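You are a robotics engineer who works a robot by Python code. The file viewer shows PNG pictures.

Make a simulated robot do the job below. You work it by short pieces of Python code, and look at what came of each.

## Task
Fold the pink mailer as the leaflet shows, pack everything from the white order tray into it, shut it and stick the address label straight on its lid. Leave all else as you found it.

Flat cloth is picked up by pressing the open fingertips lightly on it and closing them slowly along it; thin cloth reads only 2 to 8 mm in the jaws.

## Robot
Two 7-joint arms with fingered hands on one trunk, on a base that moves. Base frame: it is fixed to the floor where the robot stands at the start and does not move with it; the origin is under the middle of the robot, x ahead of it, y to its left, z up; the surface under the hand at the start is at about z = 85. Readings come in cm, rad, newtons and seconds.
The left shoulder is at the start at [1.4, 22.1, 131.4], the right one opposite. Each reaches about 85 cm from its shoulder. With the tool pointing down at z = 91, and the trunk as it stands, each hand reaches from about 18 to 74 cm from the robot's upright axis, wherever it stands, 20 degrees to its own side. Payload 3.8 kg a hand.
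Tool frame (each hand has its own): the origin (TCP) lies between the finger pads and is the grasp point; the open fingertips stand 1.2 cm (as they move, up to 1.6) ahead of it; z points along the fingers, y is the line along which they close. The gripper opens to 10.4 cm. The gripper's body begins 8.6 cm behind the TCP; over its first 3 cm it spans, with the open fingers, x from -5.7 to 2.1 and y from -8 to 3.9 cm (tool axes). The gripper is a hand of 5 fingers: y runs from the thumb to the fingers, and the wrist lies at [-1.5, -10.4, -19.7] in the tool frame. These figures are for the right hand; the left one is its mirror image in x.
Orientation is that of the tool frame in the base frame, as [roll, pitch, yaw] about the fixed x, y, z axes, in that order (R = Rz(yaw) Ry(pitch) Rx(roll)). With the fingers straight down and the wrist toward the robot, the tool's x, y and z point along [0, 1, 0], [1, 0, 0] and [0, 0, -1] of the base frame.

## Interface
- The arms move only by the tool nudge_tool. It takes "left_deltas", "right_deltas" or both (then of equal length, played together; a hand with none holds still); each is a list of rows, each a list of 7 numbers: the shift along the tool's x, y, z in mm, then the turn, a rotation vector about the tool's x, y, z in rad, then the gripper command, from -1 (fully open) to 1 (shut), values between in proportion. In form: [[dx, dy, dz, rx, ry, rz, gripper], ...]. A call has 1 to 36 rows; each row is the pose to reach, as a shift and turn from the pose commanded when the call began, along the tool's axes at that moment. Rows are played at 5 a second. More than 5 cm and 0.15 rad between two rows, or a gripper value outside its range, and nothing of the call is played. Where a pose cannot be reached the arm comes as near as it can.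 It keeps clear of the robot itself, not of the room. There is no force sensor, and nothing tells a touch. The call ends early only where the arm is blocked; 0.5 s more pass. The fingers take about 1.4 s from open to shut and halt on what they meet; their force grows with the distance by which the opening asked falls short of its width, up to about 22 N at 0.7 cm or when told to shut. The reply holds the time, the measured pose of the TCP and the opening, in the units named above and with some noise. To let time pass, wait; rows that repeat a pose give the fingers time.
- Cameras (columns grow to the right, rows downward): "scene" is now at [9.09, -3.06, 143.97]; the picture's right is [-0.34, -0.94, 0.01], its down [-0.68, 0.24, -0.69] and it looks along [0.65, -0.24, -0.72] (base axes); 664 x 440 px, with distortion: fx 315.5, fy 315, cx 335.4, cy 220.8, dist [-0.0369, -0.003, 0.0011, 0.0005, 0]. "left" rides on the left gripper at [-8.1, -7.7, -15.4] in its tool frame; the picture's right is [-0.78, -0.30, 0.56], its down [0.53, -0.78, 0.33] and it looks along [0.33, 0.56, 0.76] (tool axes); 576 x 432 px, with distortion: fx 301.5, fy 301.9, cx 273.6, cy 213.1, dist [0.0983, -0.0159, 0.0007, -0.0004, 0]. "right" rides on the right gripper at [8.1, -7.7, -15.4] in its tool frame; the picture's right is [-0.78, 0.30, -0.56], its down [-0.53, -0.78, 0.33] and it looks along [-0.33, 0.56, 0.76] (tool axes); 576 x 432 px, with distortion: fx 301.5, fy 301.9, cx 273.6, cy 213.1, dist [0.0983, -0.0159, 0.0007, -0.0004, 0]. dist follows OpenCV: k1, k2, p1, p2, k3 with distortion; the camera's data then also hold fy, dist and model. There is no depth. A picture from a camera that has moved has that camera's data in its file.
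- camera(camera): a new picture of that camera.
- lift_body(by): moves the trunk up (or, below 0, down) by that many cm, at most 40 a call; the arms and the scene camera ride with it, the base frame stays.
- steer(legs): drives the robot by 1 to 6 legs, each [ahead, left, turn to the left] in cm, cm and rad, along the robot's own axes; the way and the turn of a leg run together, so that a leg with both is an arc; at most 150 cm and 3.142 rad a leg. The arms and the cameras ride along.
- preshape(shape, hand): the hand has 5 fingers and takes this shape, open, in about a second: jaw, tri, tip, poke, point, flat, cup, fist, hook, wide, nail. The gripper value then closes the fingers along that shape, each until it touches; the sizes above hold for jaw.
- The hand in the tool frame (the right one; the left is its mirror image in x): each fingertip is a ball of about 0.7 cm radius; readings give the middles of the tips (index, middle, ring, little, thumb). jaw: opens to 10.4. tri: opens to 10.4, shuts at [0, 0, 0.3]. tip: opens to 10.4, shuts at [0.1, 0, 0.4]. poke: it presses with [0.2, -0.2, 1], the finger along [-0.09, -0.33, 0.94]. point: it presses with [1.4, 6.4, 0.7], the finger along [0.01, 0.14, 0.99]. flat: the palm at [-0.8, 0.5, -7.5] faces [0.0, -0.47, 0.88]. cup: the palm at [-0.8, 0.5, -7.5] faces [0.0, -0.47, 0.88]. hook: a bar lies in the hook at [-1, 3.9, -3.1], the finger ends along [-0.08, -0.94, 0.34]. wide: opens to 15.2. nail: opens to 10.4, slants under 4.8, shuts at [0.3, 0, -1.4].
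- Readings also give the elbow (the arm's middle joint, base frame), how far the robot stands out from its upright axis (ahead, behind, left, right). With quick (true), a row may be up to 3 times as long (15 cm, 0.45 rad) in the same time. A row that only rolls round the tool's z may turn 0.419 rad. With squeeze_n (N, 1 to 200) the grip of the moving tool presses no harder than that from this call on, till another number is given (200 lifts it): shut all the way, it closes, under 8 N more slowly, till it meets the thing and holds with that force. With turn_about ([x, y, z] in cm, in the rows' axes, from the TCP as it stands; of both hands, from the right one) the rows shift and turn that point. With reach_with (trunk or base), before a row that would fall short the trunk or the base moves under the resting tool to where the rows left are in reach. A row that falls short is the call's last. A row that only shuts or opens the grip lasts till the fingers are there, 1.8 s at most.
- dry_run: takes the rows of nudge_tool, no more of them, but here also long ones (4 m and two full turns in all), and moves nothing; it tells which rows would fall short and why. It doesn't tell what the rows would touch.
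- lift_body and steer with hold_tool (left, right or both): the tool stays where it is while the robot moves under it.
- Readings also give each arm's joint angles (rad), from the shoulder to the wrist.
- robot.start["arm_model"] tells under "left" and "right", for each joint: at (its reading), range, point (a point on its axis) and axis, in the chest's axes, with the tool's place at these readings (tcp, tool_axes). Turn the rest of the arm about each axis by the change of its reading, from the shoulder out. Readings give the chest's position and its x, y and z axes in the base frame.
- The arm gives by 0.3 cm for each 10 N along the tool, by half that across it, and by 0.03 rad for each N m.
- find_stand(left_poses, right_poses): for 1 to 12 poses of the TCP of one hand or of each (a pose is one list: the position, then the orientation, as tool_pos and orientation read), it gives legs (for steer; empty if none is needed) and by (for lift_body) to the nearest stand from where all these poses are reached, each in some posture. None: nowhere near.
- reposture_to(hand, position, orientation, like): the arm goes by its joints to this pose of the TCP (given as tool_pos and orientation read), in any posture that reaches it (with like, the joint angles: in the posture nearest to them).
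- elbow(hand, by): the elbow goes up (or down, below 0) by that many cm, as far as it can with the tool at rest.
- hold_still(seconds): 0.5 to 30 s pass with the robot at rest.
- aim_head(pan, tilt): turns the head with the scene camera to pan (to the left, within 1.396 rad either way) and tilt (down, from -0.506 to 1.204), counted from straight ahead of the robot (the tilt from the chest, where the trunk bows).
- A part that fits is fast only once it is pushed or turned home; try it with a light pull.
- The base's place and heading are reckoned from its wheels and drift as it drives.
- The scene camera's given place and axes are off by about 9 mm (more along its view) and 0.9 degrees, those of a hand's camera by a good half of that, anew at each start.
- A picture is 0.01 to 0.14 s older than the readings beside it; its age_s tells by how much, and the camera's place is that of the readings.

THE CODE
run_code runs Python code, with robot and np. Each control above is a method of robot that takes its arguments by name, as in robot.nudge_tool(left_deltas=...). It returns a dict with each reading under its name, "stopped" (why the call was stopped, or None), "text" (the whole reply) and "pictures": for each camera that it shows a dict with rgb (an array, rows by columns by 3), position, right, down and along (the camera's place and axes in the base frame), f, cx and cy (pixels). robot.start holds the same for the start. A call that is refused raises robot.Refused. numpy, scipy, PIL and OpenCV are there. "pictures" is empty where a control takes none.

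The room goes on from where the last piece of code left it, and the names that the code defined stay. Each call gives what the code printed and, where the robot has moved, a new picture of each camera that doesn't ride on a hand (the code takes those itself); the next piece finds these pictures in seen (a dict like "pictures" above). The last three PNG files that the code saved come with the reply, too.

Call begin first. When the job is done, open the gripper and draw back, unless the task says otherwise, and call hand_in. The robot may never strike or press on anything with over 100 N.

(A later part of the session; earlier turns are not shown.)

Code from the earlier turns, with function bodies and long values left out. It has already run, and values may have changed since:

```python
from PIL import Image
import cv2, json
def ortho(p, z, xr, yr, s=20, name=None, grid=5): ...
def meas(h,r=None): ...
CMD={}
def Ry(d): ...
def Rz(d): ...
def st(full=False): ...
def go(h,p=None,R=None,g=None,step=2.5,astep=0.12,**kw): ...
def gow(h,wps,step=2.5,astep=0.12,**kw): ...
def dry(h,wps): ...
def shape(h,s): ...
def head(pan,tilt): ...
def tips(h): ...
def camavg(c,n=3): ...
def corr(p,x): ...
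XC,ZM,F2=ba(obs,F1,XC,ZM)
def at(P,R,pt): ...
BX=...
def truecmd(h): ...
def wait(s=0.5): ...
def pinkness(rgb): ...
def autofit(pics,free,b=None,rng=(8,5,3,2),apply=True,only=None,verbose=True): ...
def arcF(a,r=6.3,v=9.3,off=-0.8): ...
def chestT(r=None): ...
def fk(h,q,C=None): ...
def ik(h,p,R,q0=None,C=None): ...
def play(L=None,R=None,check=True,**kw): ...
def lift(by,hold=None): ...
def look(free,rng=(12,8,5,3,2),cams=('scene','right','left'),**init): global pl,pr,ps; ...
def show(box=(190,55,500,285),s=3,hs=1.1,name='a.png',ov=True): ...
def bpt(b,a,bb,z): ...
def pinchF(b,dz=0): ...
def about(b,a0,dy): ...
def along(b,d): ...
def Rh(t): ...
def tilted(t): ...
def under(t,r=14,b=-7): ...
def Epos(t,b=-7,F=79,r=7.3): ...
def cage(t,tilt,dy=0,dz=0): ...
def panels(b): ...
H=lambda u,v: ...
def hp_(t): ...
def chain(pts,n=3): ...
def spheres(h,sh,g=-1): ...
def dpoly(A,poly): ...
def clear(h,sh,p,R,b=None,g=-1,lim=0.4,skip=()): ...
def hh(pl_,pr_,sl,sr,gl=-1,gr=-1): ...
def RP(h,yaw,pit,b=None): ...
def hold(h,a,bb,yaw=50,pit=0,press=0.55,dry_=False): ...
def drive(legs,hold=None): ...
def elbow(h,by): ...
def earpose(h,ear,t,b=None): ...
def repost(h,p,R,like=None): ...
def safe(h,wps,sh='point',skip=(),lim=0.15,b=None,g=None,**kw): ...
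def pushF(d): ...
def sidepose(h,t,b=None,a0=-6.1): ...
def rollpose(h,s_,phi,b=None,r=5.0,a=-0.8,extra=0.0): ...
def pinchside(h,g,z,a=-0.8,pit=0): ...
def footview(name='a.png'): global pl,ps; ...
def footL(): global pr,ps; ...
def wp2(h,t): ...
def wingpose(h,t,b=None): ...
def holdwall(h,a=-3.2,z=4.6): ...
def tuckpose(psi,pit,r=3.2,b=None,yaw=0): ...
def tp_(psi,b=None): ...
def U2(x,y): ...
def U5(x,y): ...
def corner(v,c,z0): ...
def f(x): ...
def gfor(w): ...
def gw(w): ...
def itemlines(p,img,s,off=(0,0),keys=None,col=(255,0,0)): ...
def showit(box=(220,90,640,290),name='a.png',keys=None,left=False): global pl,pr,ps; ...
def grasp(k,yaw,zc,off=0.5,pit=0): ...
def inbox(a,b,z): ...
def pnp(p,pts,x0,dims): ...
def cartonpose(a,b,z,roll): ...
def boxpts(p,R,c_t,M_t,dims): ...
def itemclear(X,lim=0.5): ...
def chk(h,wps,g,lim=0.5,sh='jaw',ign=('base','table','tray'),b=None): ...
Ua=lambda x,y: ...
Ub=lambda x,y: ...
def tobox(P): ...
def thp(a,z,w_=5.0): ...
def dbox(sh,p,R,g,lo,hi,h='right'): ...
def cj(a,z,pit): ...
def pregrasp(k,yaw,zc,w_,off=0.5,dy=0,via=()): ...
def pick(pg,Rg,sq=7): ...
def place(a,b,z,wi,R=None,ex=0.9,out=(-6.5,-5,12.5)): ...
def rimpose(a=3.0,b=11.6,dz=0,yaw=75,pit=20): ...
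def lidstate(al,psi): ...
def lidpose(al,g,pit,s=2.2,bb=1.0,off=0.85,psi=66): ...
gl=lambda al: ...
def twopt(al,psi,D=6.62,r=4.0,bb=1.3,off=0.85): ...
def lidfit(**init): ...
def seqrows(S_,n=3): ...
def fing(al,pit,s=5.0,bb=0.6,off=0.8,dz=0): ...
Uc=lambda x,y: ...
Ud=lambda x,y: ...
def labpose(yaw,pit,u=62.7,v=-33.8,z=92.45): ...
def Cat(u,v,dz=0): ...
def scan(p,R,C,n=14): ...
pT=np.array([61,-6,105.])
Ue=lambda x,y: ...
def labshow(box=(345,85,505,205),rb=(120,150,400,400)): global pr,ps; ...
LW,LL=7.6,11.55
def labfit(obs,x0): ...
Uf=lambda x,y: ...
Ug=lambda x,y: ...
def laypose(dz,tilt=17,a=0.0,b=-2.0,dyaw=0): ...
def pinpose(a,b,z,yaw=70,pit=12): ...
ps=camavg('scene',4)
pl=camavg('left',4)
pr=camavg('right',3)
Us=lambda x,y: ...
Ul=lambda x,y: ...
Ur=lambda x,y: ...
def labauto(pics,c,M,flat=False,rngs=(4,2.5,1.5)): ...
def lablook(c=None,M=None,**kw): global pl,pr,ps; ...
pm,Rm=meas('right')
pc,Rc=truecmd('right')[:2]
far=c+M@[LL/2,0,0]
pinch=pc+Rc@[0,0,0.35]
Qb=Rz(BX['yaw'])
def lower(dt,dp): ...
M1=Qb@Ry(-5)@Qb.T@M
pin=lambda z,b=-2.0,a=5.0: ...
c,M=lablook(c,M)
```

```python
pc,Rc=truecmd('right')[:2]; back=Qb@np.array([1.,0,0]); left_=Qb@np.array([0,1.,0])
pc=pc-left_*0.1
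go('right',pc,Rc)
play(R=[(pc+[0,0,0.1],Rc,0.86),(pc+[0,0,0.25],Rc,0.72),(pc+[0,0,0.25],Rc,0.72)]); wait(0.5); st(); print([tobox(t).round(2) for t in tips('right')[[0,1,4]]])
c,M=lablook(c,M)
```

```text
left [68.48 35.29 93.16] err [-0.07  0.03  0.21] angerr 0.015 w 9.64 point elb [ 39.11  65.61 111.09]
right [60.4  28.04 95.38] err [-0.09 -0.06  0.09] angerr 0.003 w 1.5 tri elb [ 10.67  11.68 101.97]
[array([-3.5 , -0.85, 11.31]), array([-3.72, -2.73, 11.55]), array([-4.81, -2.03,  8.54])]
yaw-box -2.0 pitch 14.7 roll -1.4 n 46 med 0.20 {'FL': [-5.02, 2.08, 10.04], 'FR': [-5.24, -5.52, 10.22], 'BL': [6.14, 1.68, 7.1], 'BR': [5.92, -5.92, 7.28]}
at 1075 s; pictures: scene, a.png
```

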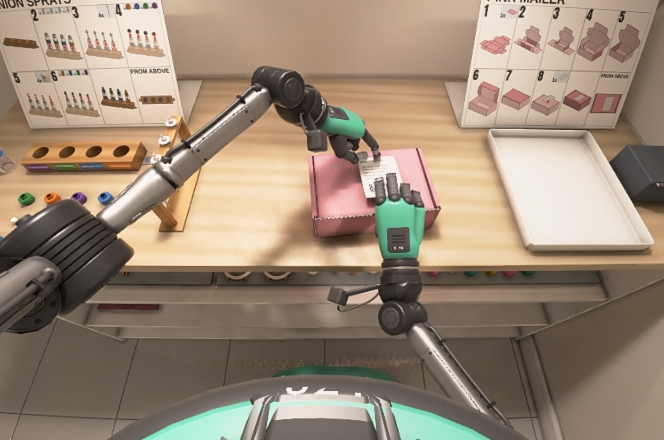

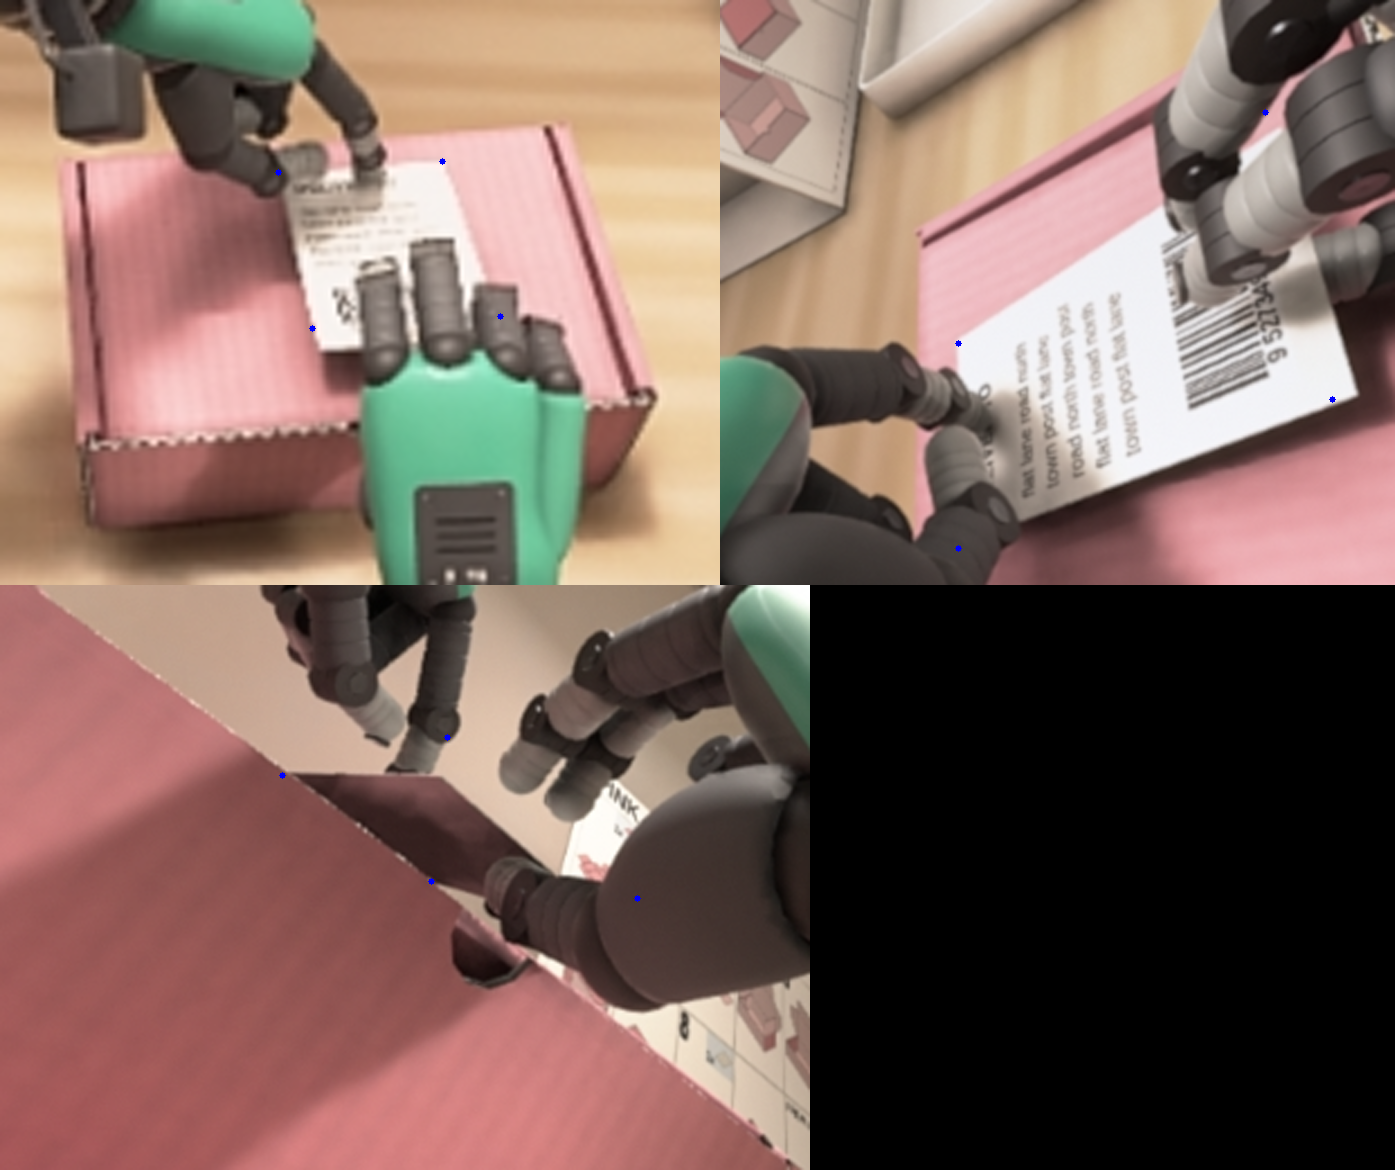

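```python
M1=Qb@Ry(9.5); c,M=labauto([ps,pl,pr],inbox(5.95,-2.05,7.3)-M1@[LL/2,0,0],M1)
pc2=pc+[0,0,0.25]
play(R=[(pc2-back*d,Rc,0.72) for d in (0.25,0.5,0.75,1.0,1.25,1.5,1.8,2.2,2.7)]); wait(0.5); st()
c,M=lablook(inbox(5.95-LL/2,-2.05,7.3),Qb)
```

```text
yaw-box -1.1 pitch 10.4 roll -2.6 n 55 med 0.09 {'FL': [-5.38, 1.87, 9.15], 'FR': [-5.47, -5.72, 9.49], 'BL': [5.98, 1.64, 7.06], 'BR': [5.89, -5.95, 7.4]}
left [68.49 35.32 93.07] err [-0.06  0.05  0.12] angerr 0.010 w 9.64 point elb [ 39.11  65.61 111.09]
right [57.95 27.77 95.39] err [ 0.15 -0.05  0.1 ] angerr 0.003 w 1.64 tri elb [  8.65  10.89 102.84]
yaw-box -0.9 pitch -0.3 roll -0.8 n 165 med 0.26 {'FL': [-5.66, 1.99, 7.21], 'FR': [-5.78, -5.6, 7.31], 'BL': [5.89, 1.8, 7.27], 'BR': [5.77, -5.79, 7.37]}
at 1078 s; pictures: scene, a.png
```

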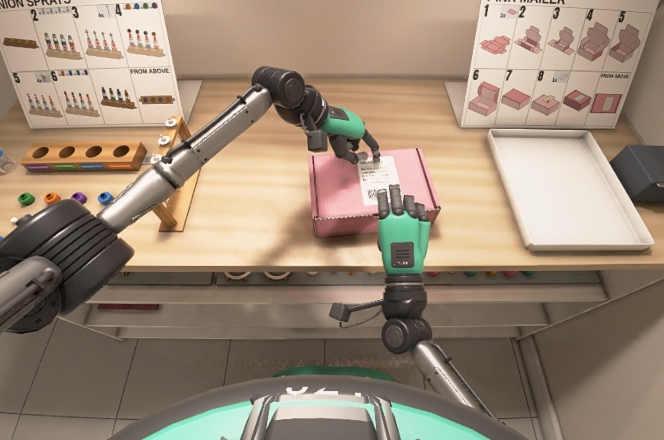

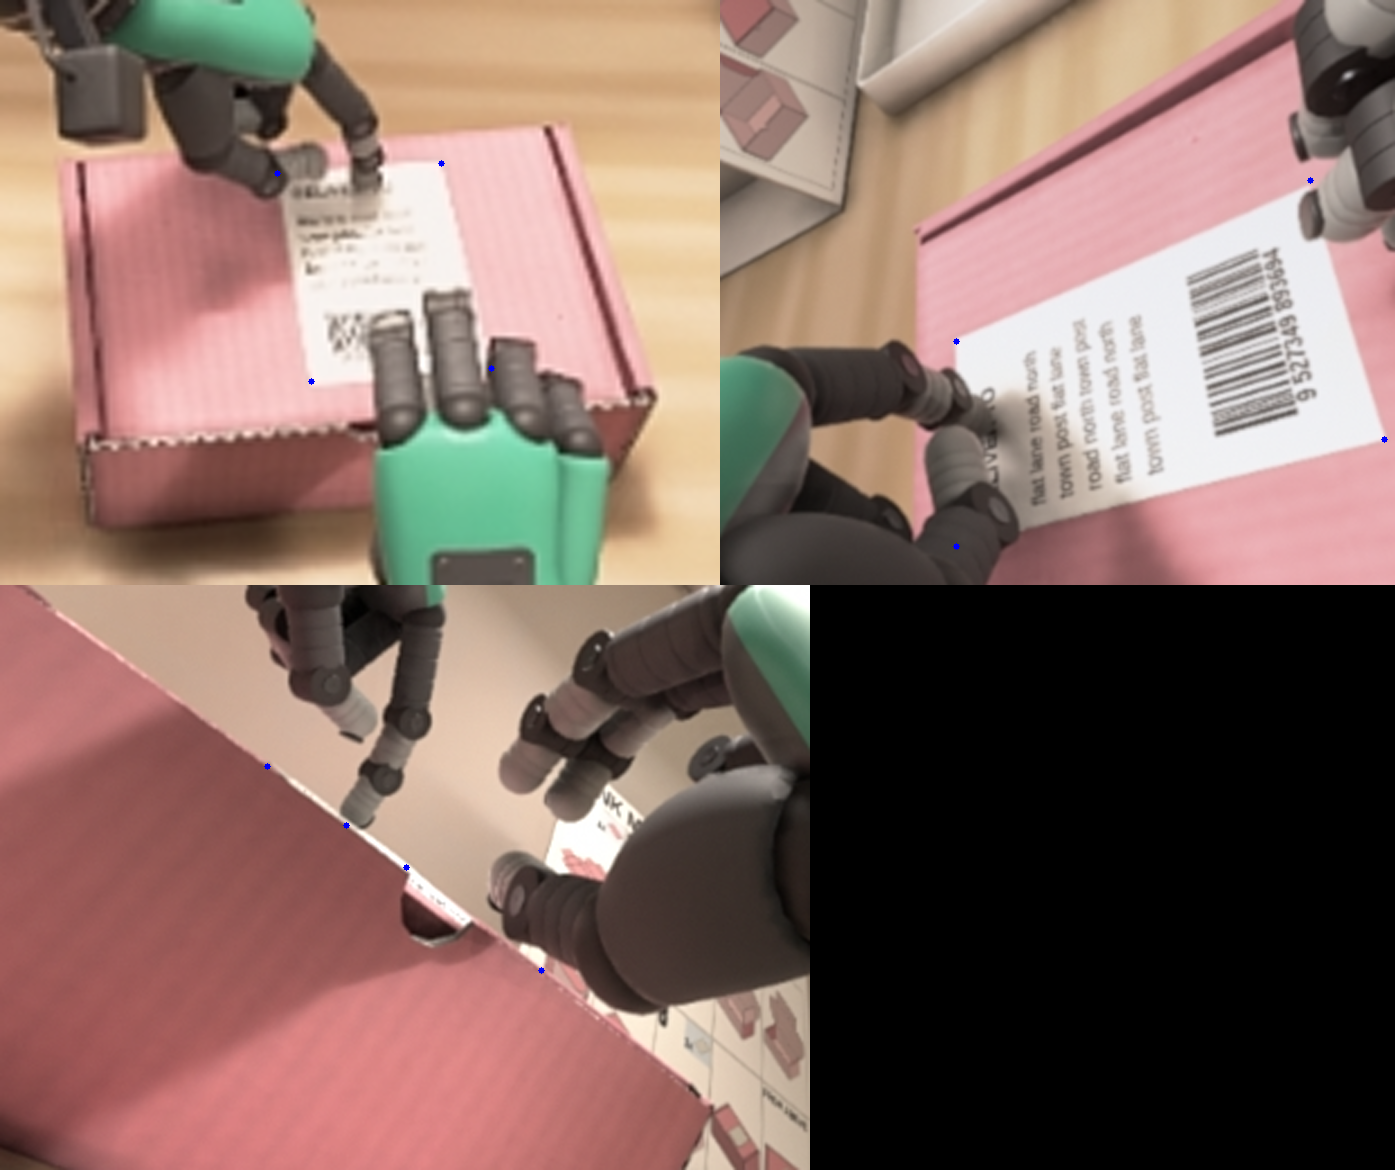

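```python
p,R=truecmd('right')[:2]
w=[(p-back*3+[0,0,2],R),(np.array([54,8,103.]),R)]; chk('right',w[:],0.72,lim=0.05); gow('right',w,step=2)
go('left',*pin(7.55),step=0.3); wait(1); print('first',tobox(tips('left')[0]).round(2),(meas('left')[0]-CMD['left'][0]).round(2))
go('left',*pin(9.0),step=0.5)
def dab(a,b,z=7.5):
    gow('left',[pin(9.0,b,a)],step=2); gow('left',[pin(8.2,b,a),pin(z,b,a)],step=0.4); wait(0.8)
    print((a,b),tobox(tips('left')[0]).round(2),(meas('left')[0]-CMD['left'][0]).round(2)); go('left',*pin(9.0,b,a),step=0.6)
dab(0.05,-1.9)
c,M=lablook(c,M)
```

```text
first [ 4.8  -1.87  8.  ] [-0.18  0.08  0.42]
(0.05, -1.9) [ 0.12 -1.77  7.79] [0.01 0.02 0.3 ]
yaw-box 0.2 pitch -1.7 roll -1.4 n 100 med 0.22 {'FL': [-5.59, 1.88, 6.84], 'FR': [-5.57, -5.71, 7.03], 'BL': [5.95, 1.92, 7.19], 'BR': [5.97, -5.68, 7.38]}
at 1088 s; pictures: scene, a.png
```

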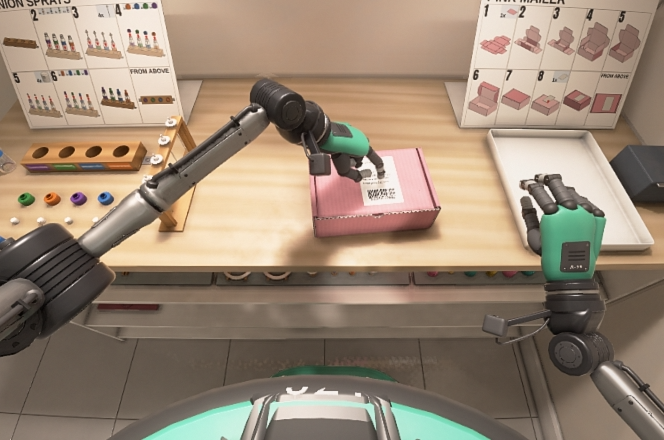

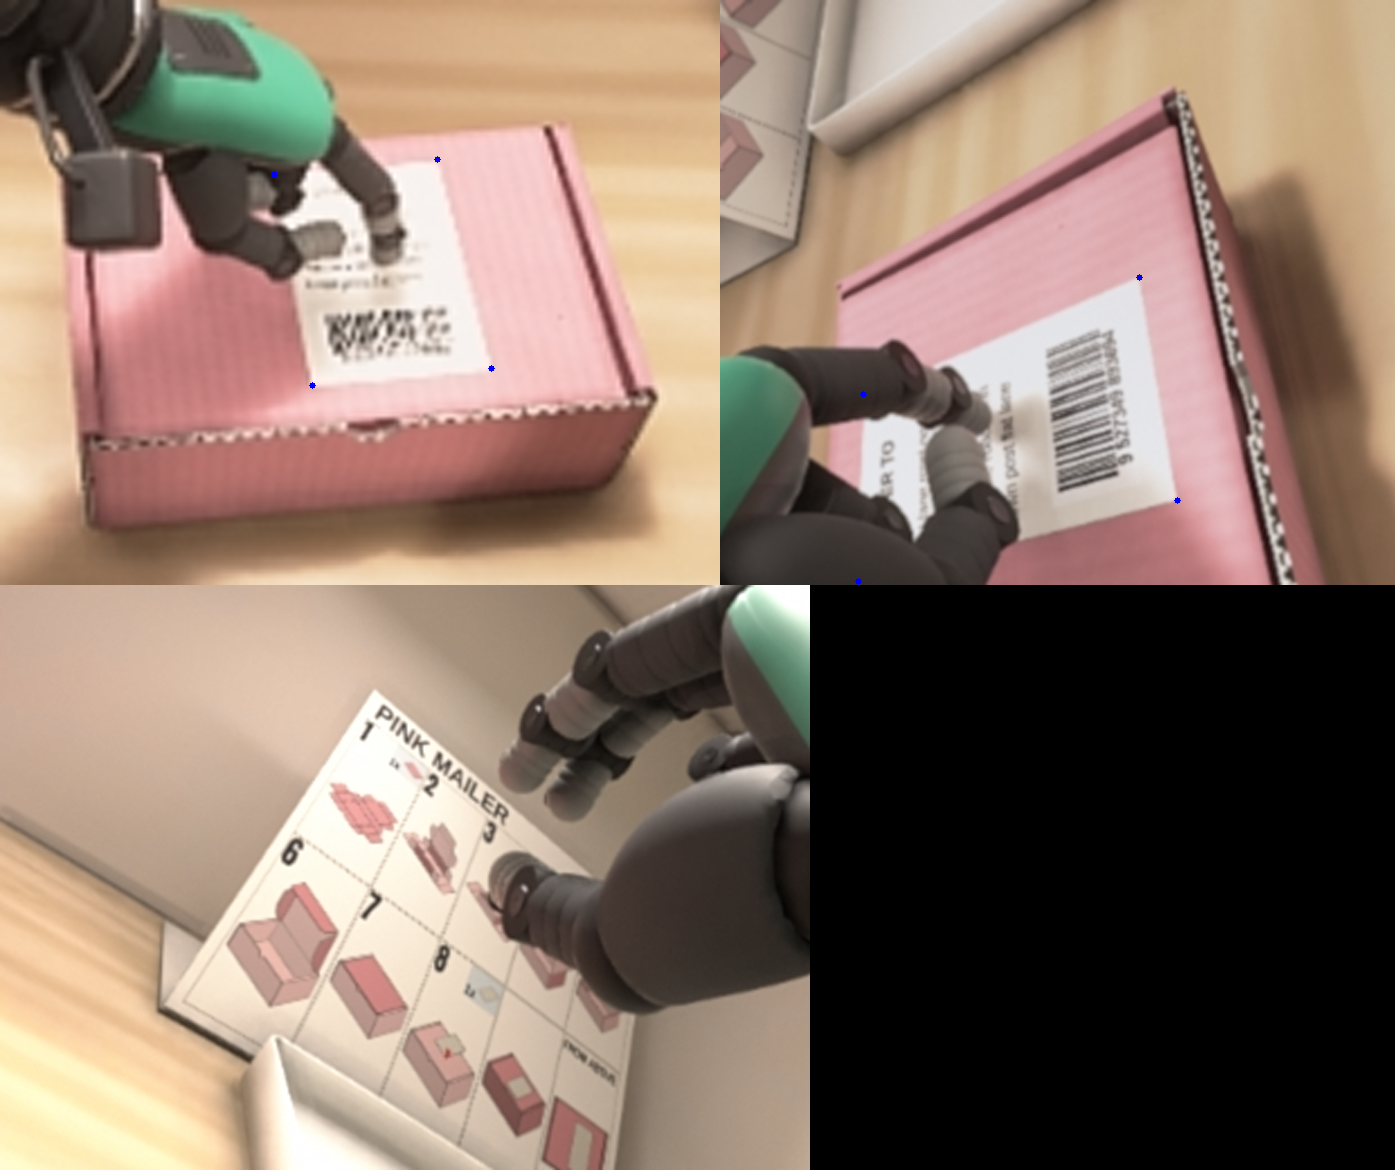

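```python
for a,b in [(-2.4,-1.9),(-4.5,-1.9),(-4.5,0.7),(0,0.7),(4.5,0.7),(4.5,-4.4),(0,-4.4),(-4.5,-4.4),(2.3,-1.9)]:
    dab(a,b,z=7.38+0.025*a)
c,M=lablook(c,M)
```

```text
(-2.4, -1.9) [-2.41 -1.89  7.77] [ 0.04 -0.01  0.41]
(-4.5, -1.9) [-4.67 -1.97  7.58] [-0.1  -0.1   0.26]
(-4.5, 0.7) [-4.46  0.45  7.53] [ 0.04 -0.23  0.3 ]
(0, 0.7) [0.01 0.77 7.67] [-0.01  0.1   0.31]
(4.5, 0.7) [4.46 0.87 7.85] [-0.07  0.02  0.33]
(4.5, -4.4) [ 4.5  -4.46  7.87] [ 0.06 -0.07  0.33]
(0, -4.4) [-0.03 -4.41  7.74] [ 0.03 -0.02  0.21]
(-4.5, -4.4) [-4.5  -4.41  7.67] [ 0.03 -0.03  0.42]
(2.3, -1.9) [ 2.32 -1.82  7.8 ] [ 0.1  -0.    0.42]
yaw-box 0.4 pitch -1.9 roll -1.8 n 122 med 0.23 {'FL': [-5.58, 1.91, 6.64], 'FR': [-5.54, -5.68, 6.88], 'BL': [5.96, 1.99, 7.03], 'BR': [6.0, -5.61, 7.27]}
at 1125 s; pictures: scene, a.png
```

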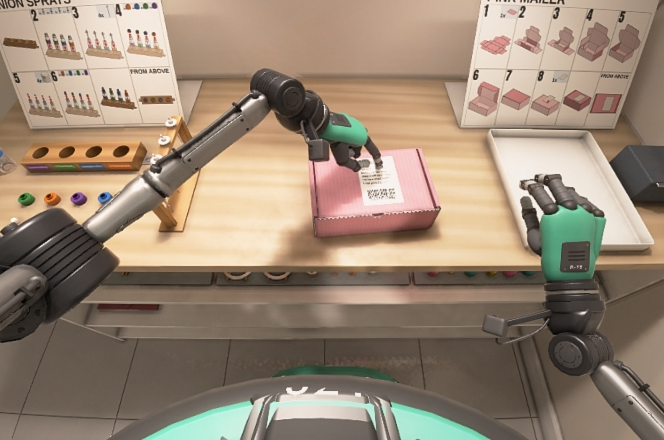

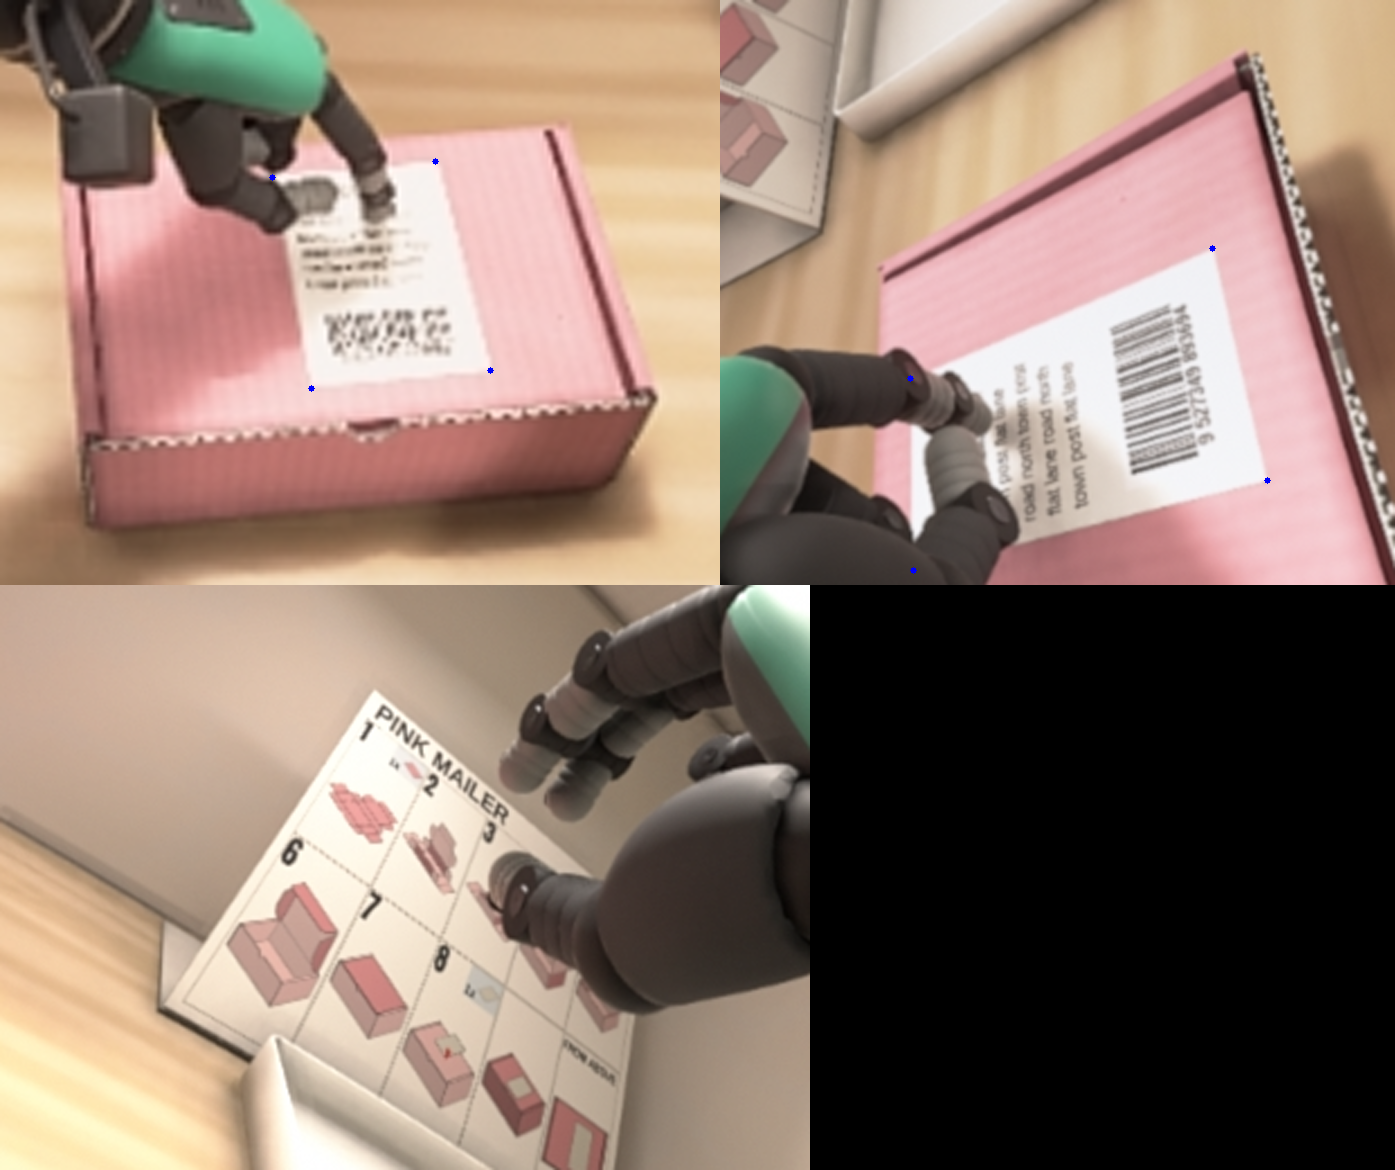

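```python
view=pinpose(2,6,13,yaw=72,pit=0)
gow('left',[pin(10.5,-1.9,2.3),view],step=2); wait(0.5); A=camavg('scene',5); Al=camavg('left',3)
gow('left',[pin(10.5,-1.9,-0.5),pin(8.4,-1.9,-0.5)],step=2); go('left',*pin(7.55,-1.9,-0.5),step=0.3); print(tobox(tips('left')[0]).round(2),(meas('left')[0]-CMD['left'][0]).round(2))
go('left',*pin(7.58,-1.9,0.7),step=0.25); wait(0.5); print(tobox(tips('left')[0]).round(2),(meas('left')[0]-CMD['left'][0]).round(2))
gow('left',[pin(8.4,-1.9,0.6),pin(10.5,-1.9,0.6),view],step=1.5); wait(0.5); Bq=camavg('scene',5); Bl=camavg('left',3)
def top(p): return ortho(p,92.25,(54,76),(15,45),s=24,grid=0)
Image.fromarray(np.vstack([np.hstack([top(A),top(Bq)]),np.hstack([top(Al),top(Bl)])])).save('a.png')
for P_ in ([A,Al],[Bq,Bl]):
    autofit(P_,['x','y','yaw','lid'],rng=(3,2)); labauto(P_,c,M)
```

```text
[-0.45 -1.87  7.78] [0.03 0.07 0.24]
[ 0.45 -1.92  7.73] [-0.16 -0.04  0.18]
{'x': 64.62, 'y': 30.26, 'yaw': 6.2, 'lid': 88.5} n 687 med 0.56
yaw-box -0.2 pitch -1.0 roll -0.5 n 153 med 0.25 {'FL': [-5.63, 2.05, 7.19], 'FR': [-5.65, -5.55, 7.26], 'BL': [5.92, 2.01, 7.4], 'BR': [5.9, -5.59, 7.46]}
{'x': 64.56, 'y': 30.27, 'yaw': 6.1, 'lid': 89.2} n 720 med 0.51
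yaw-box -0.1 pitch -1.2 roll -0.7 n 153 med 0.24 {'FL': [-5.61, 2.04, 7.01], 'FR': [-5.62, -5.56, 7.1], 'BL': [5.94, 2.03, 7.25], 'BR': [5.92, -5.57, 7.34]}
at 1135 s; pictures: scene, a.png
```

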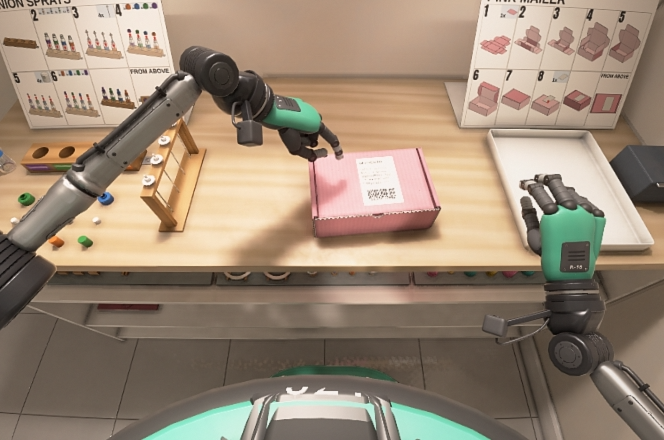

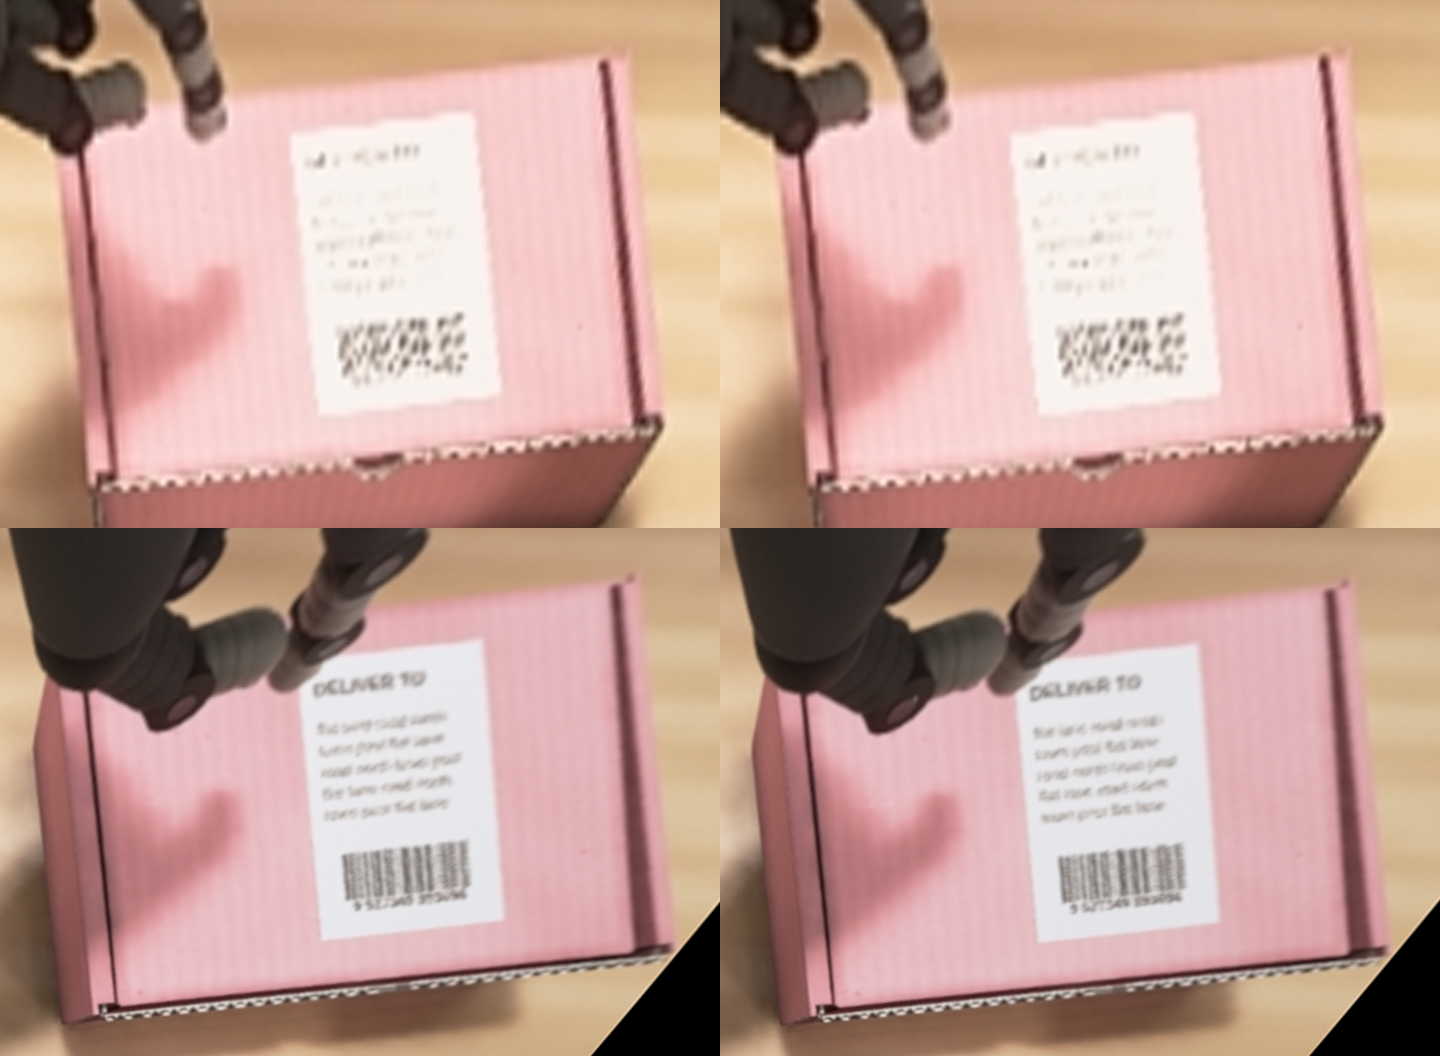

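```python
w=[pinpose(0,14,17),(np.array([52,57,107.]),RP('left',60,10))]; chk('left',w,-1,sh='point',lim=1); gow('left',w,step=3)
shape('left','jaw'); shape('right','jaw'); wait(1); go('left',g=-1); go('right',g=-1)
drive([[-12,0,0]]); head(0,0.85); wait(5); st(True)
F1=camavg('scene',4)
P0=corr(pT(robot.start['pictures']['scene']),XC['s']) if 'dist' in robot.start['pictures']['scene'] else None
print(P0['position'])
Image.fromarray(np.vstack([ortho(P0,85,(45,110),(-50,115),s=8,grid=10),ortho(F1,85,(45,110),(-50,115),s=8,grid=10)])).save('a.png')
Image.fromarray(np.vstack([cv2.resize(P0['rgb'][:300],None,fx=2,fy=2,interpolation=cv2.INTER_CUBIC),cv2.resize(F1['rgb'][:300],None,fx=2,fy=2,interpolation=cv2.INTER_CUBIC)])).save('b.png')
```

```text
[] None
left [ 40.05  57.25 106.96] err [0.07 0.14 0.  ] angerr 0.003 w 9.71 jaw elb [  6.93  88.7  123.75]
   q [-0.375, 1.353, 0.257, 2.367, 1.543, -0.813, -0.295] z [ 0.1  -0.14 -0.98] y [ 0.58 -0.8   0.17]
right [ 42.35   8.01 103.02] err [ 0.18 -0.04 -0.07] angerr 0.001 w 9.75 jaw elb [ -8.8   -2.21 112.53]
   q [-0.799, 0.689, 0.028, 2.162, 1.012, 0.688, -0.663] z [ 0.94 -0.07 -0.34] y [0.34 0.12 0.93]
chest [  1.8   38.24 130.11] [0.9288, -0.3701, -0.0201] base [ 4.57 38.4   0.  ] -0.01319999999999999 [-37.2, 8.4] [43.2, 38.6, 58.3, 48.3] t 1149.0
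[ 10.64  -0.19 143.87]
at 1149 s; pictures: scene, a.png, b.png
```

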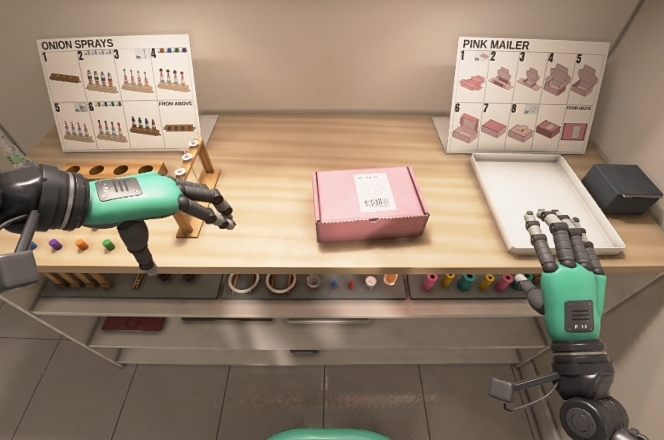

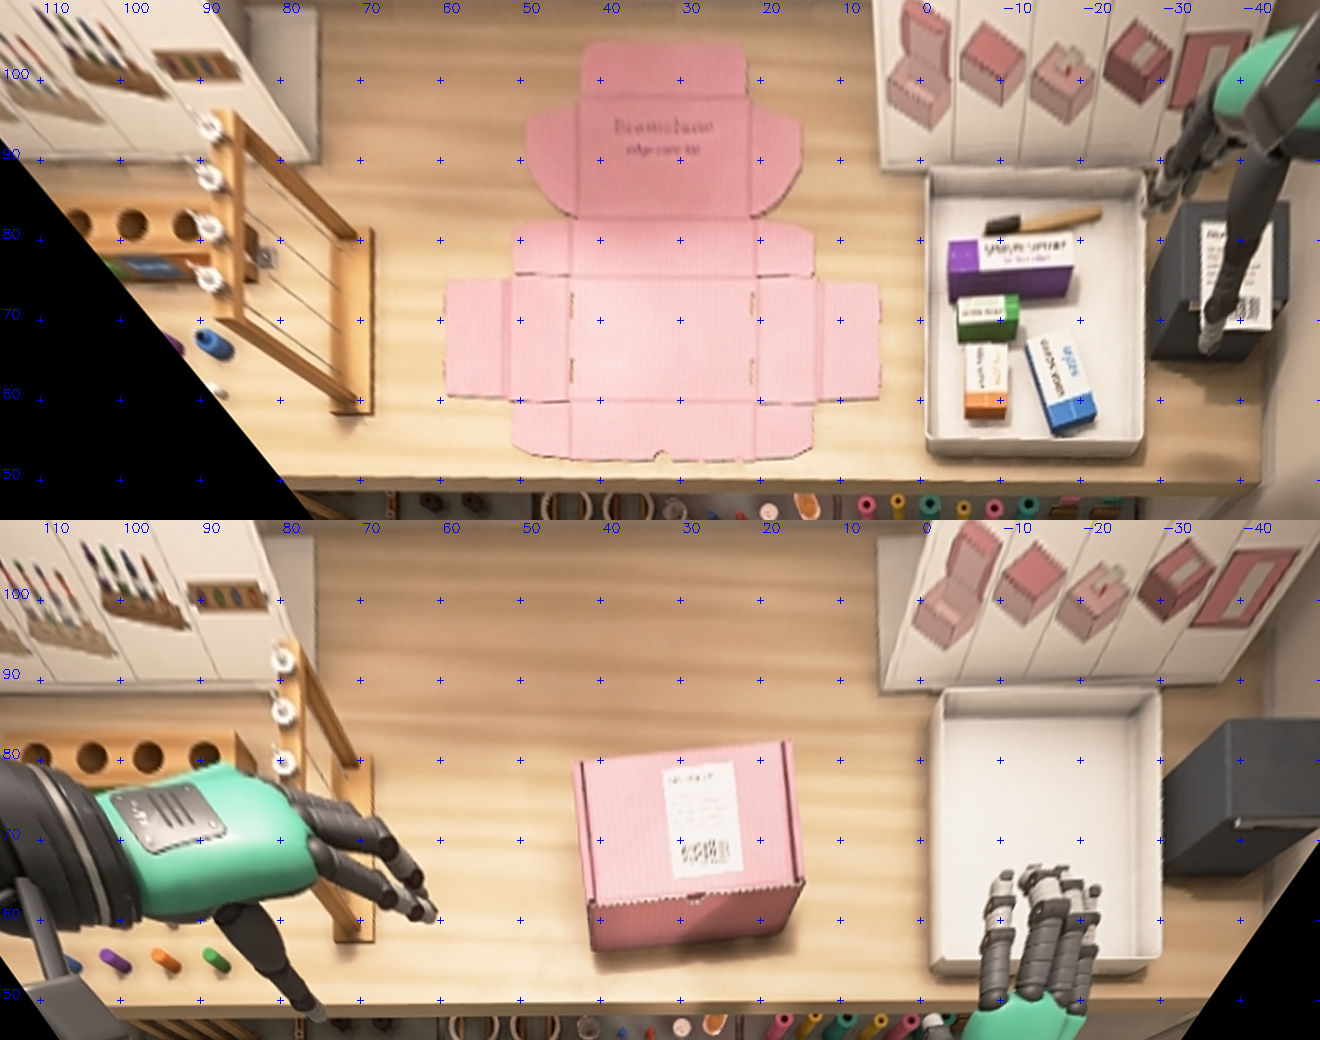

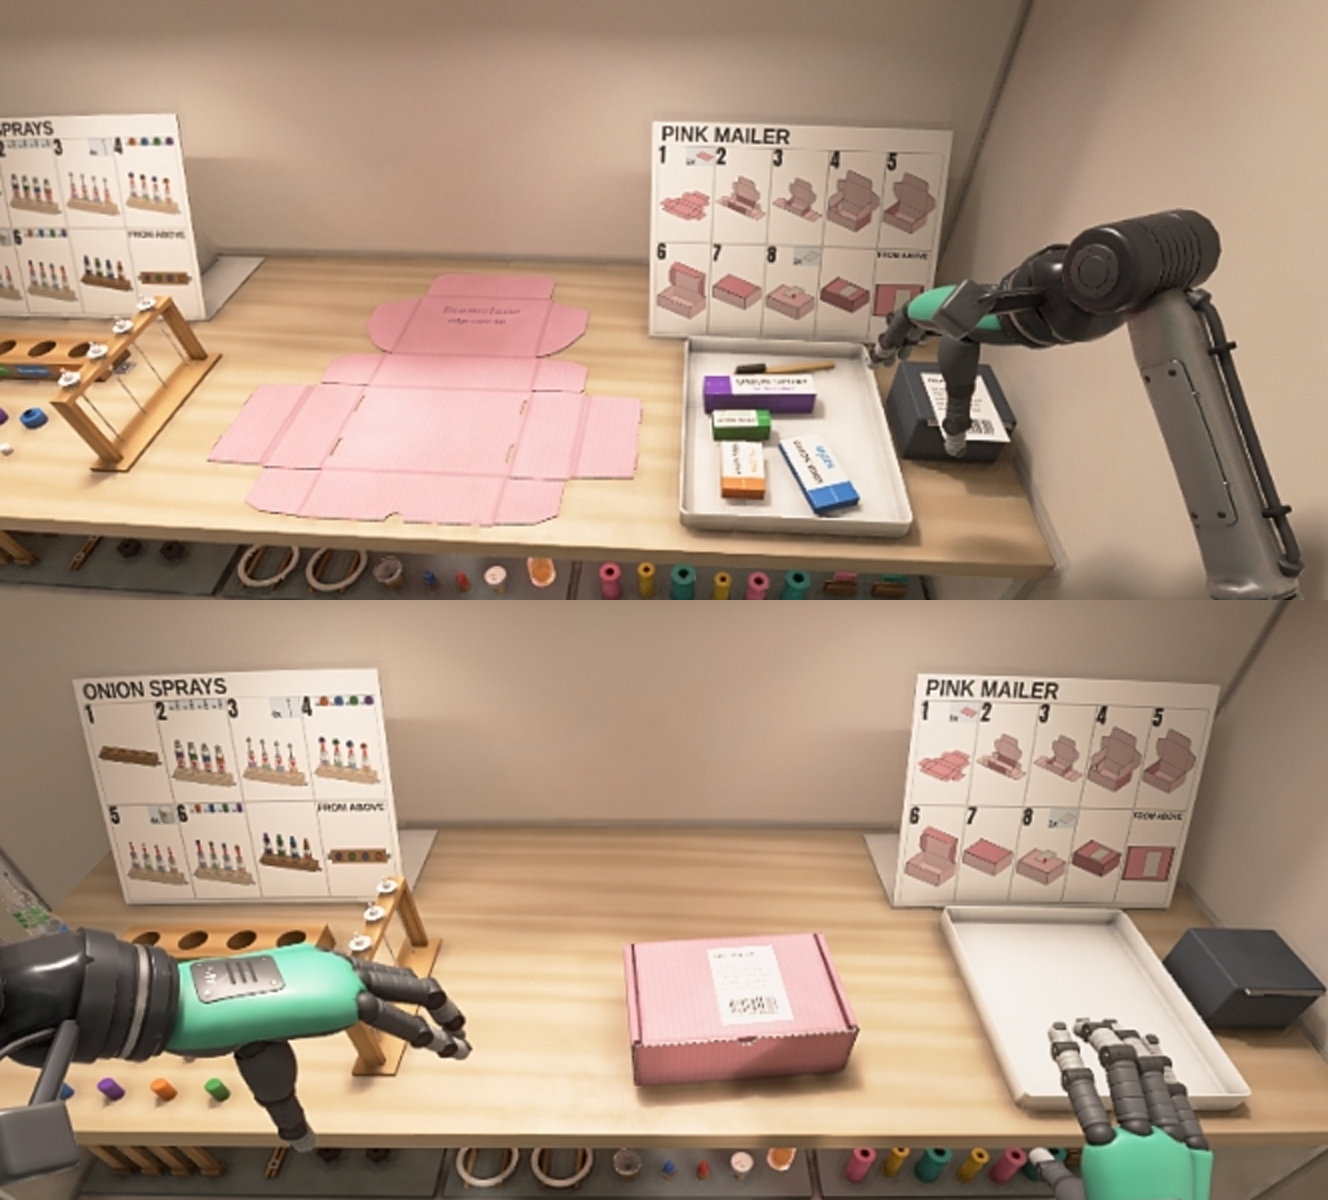

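Request:
hand_in()

```text
Handed in.
```

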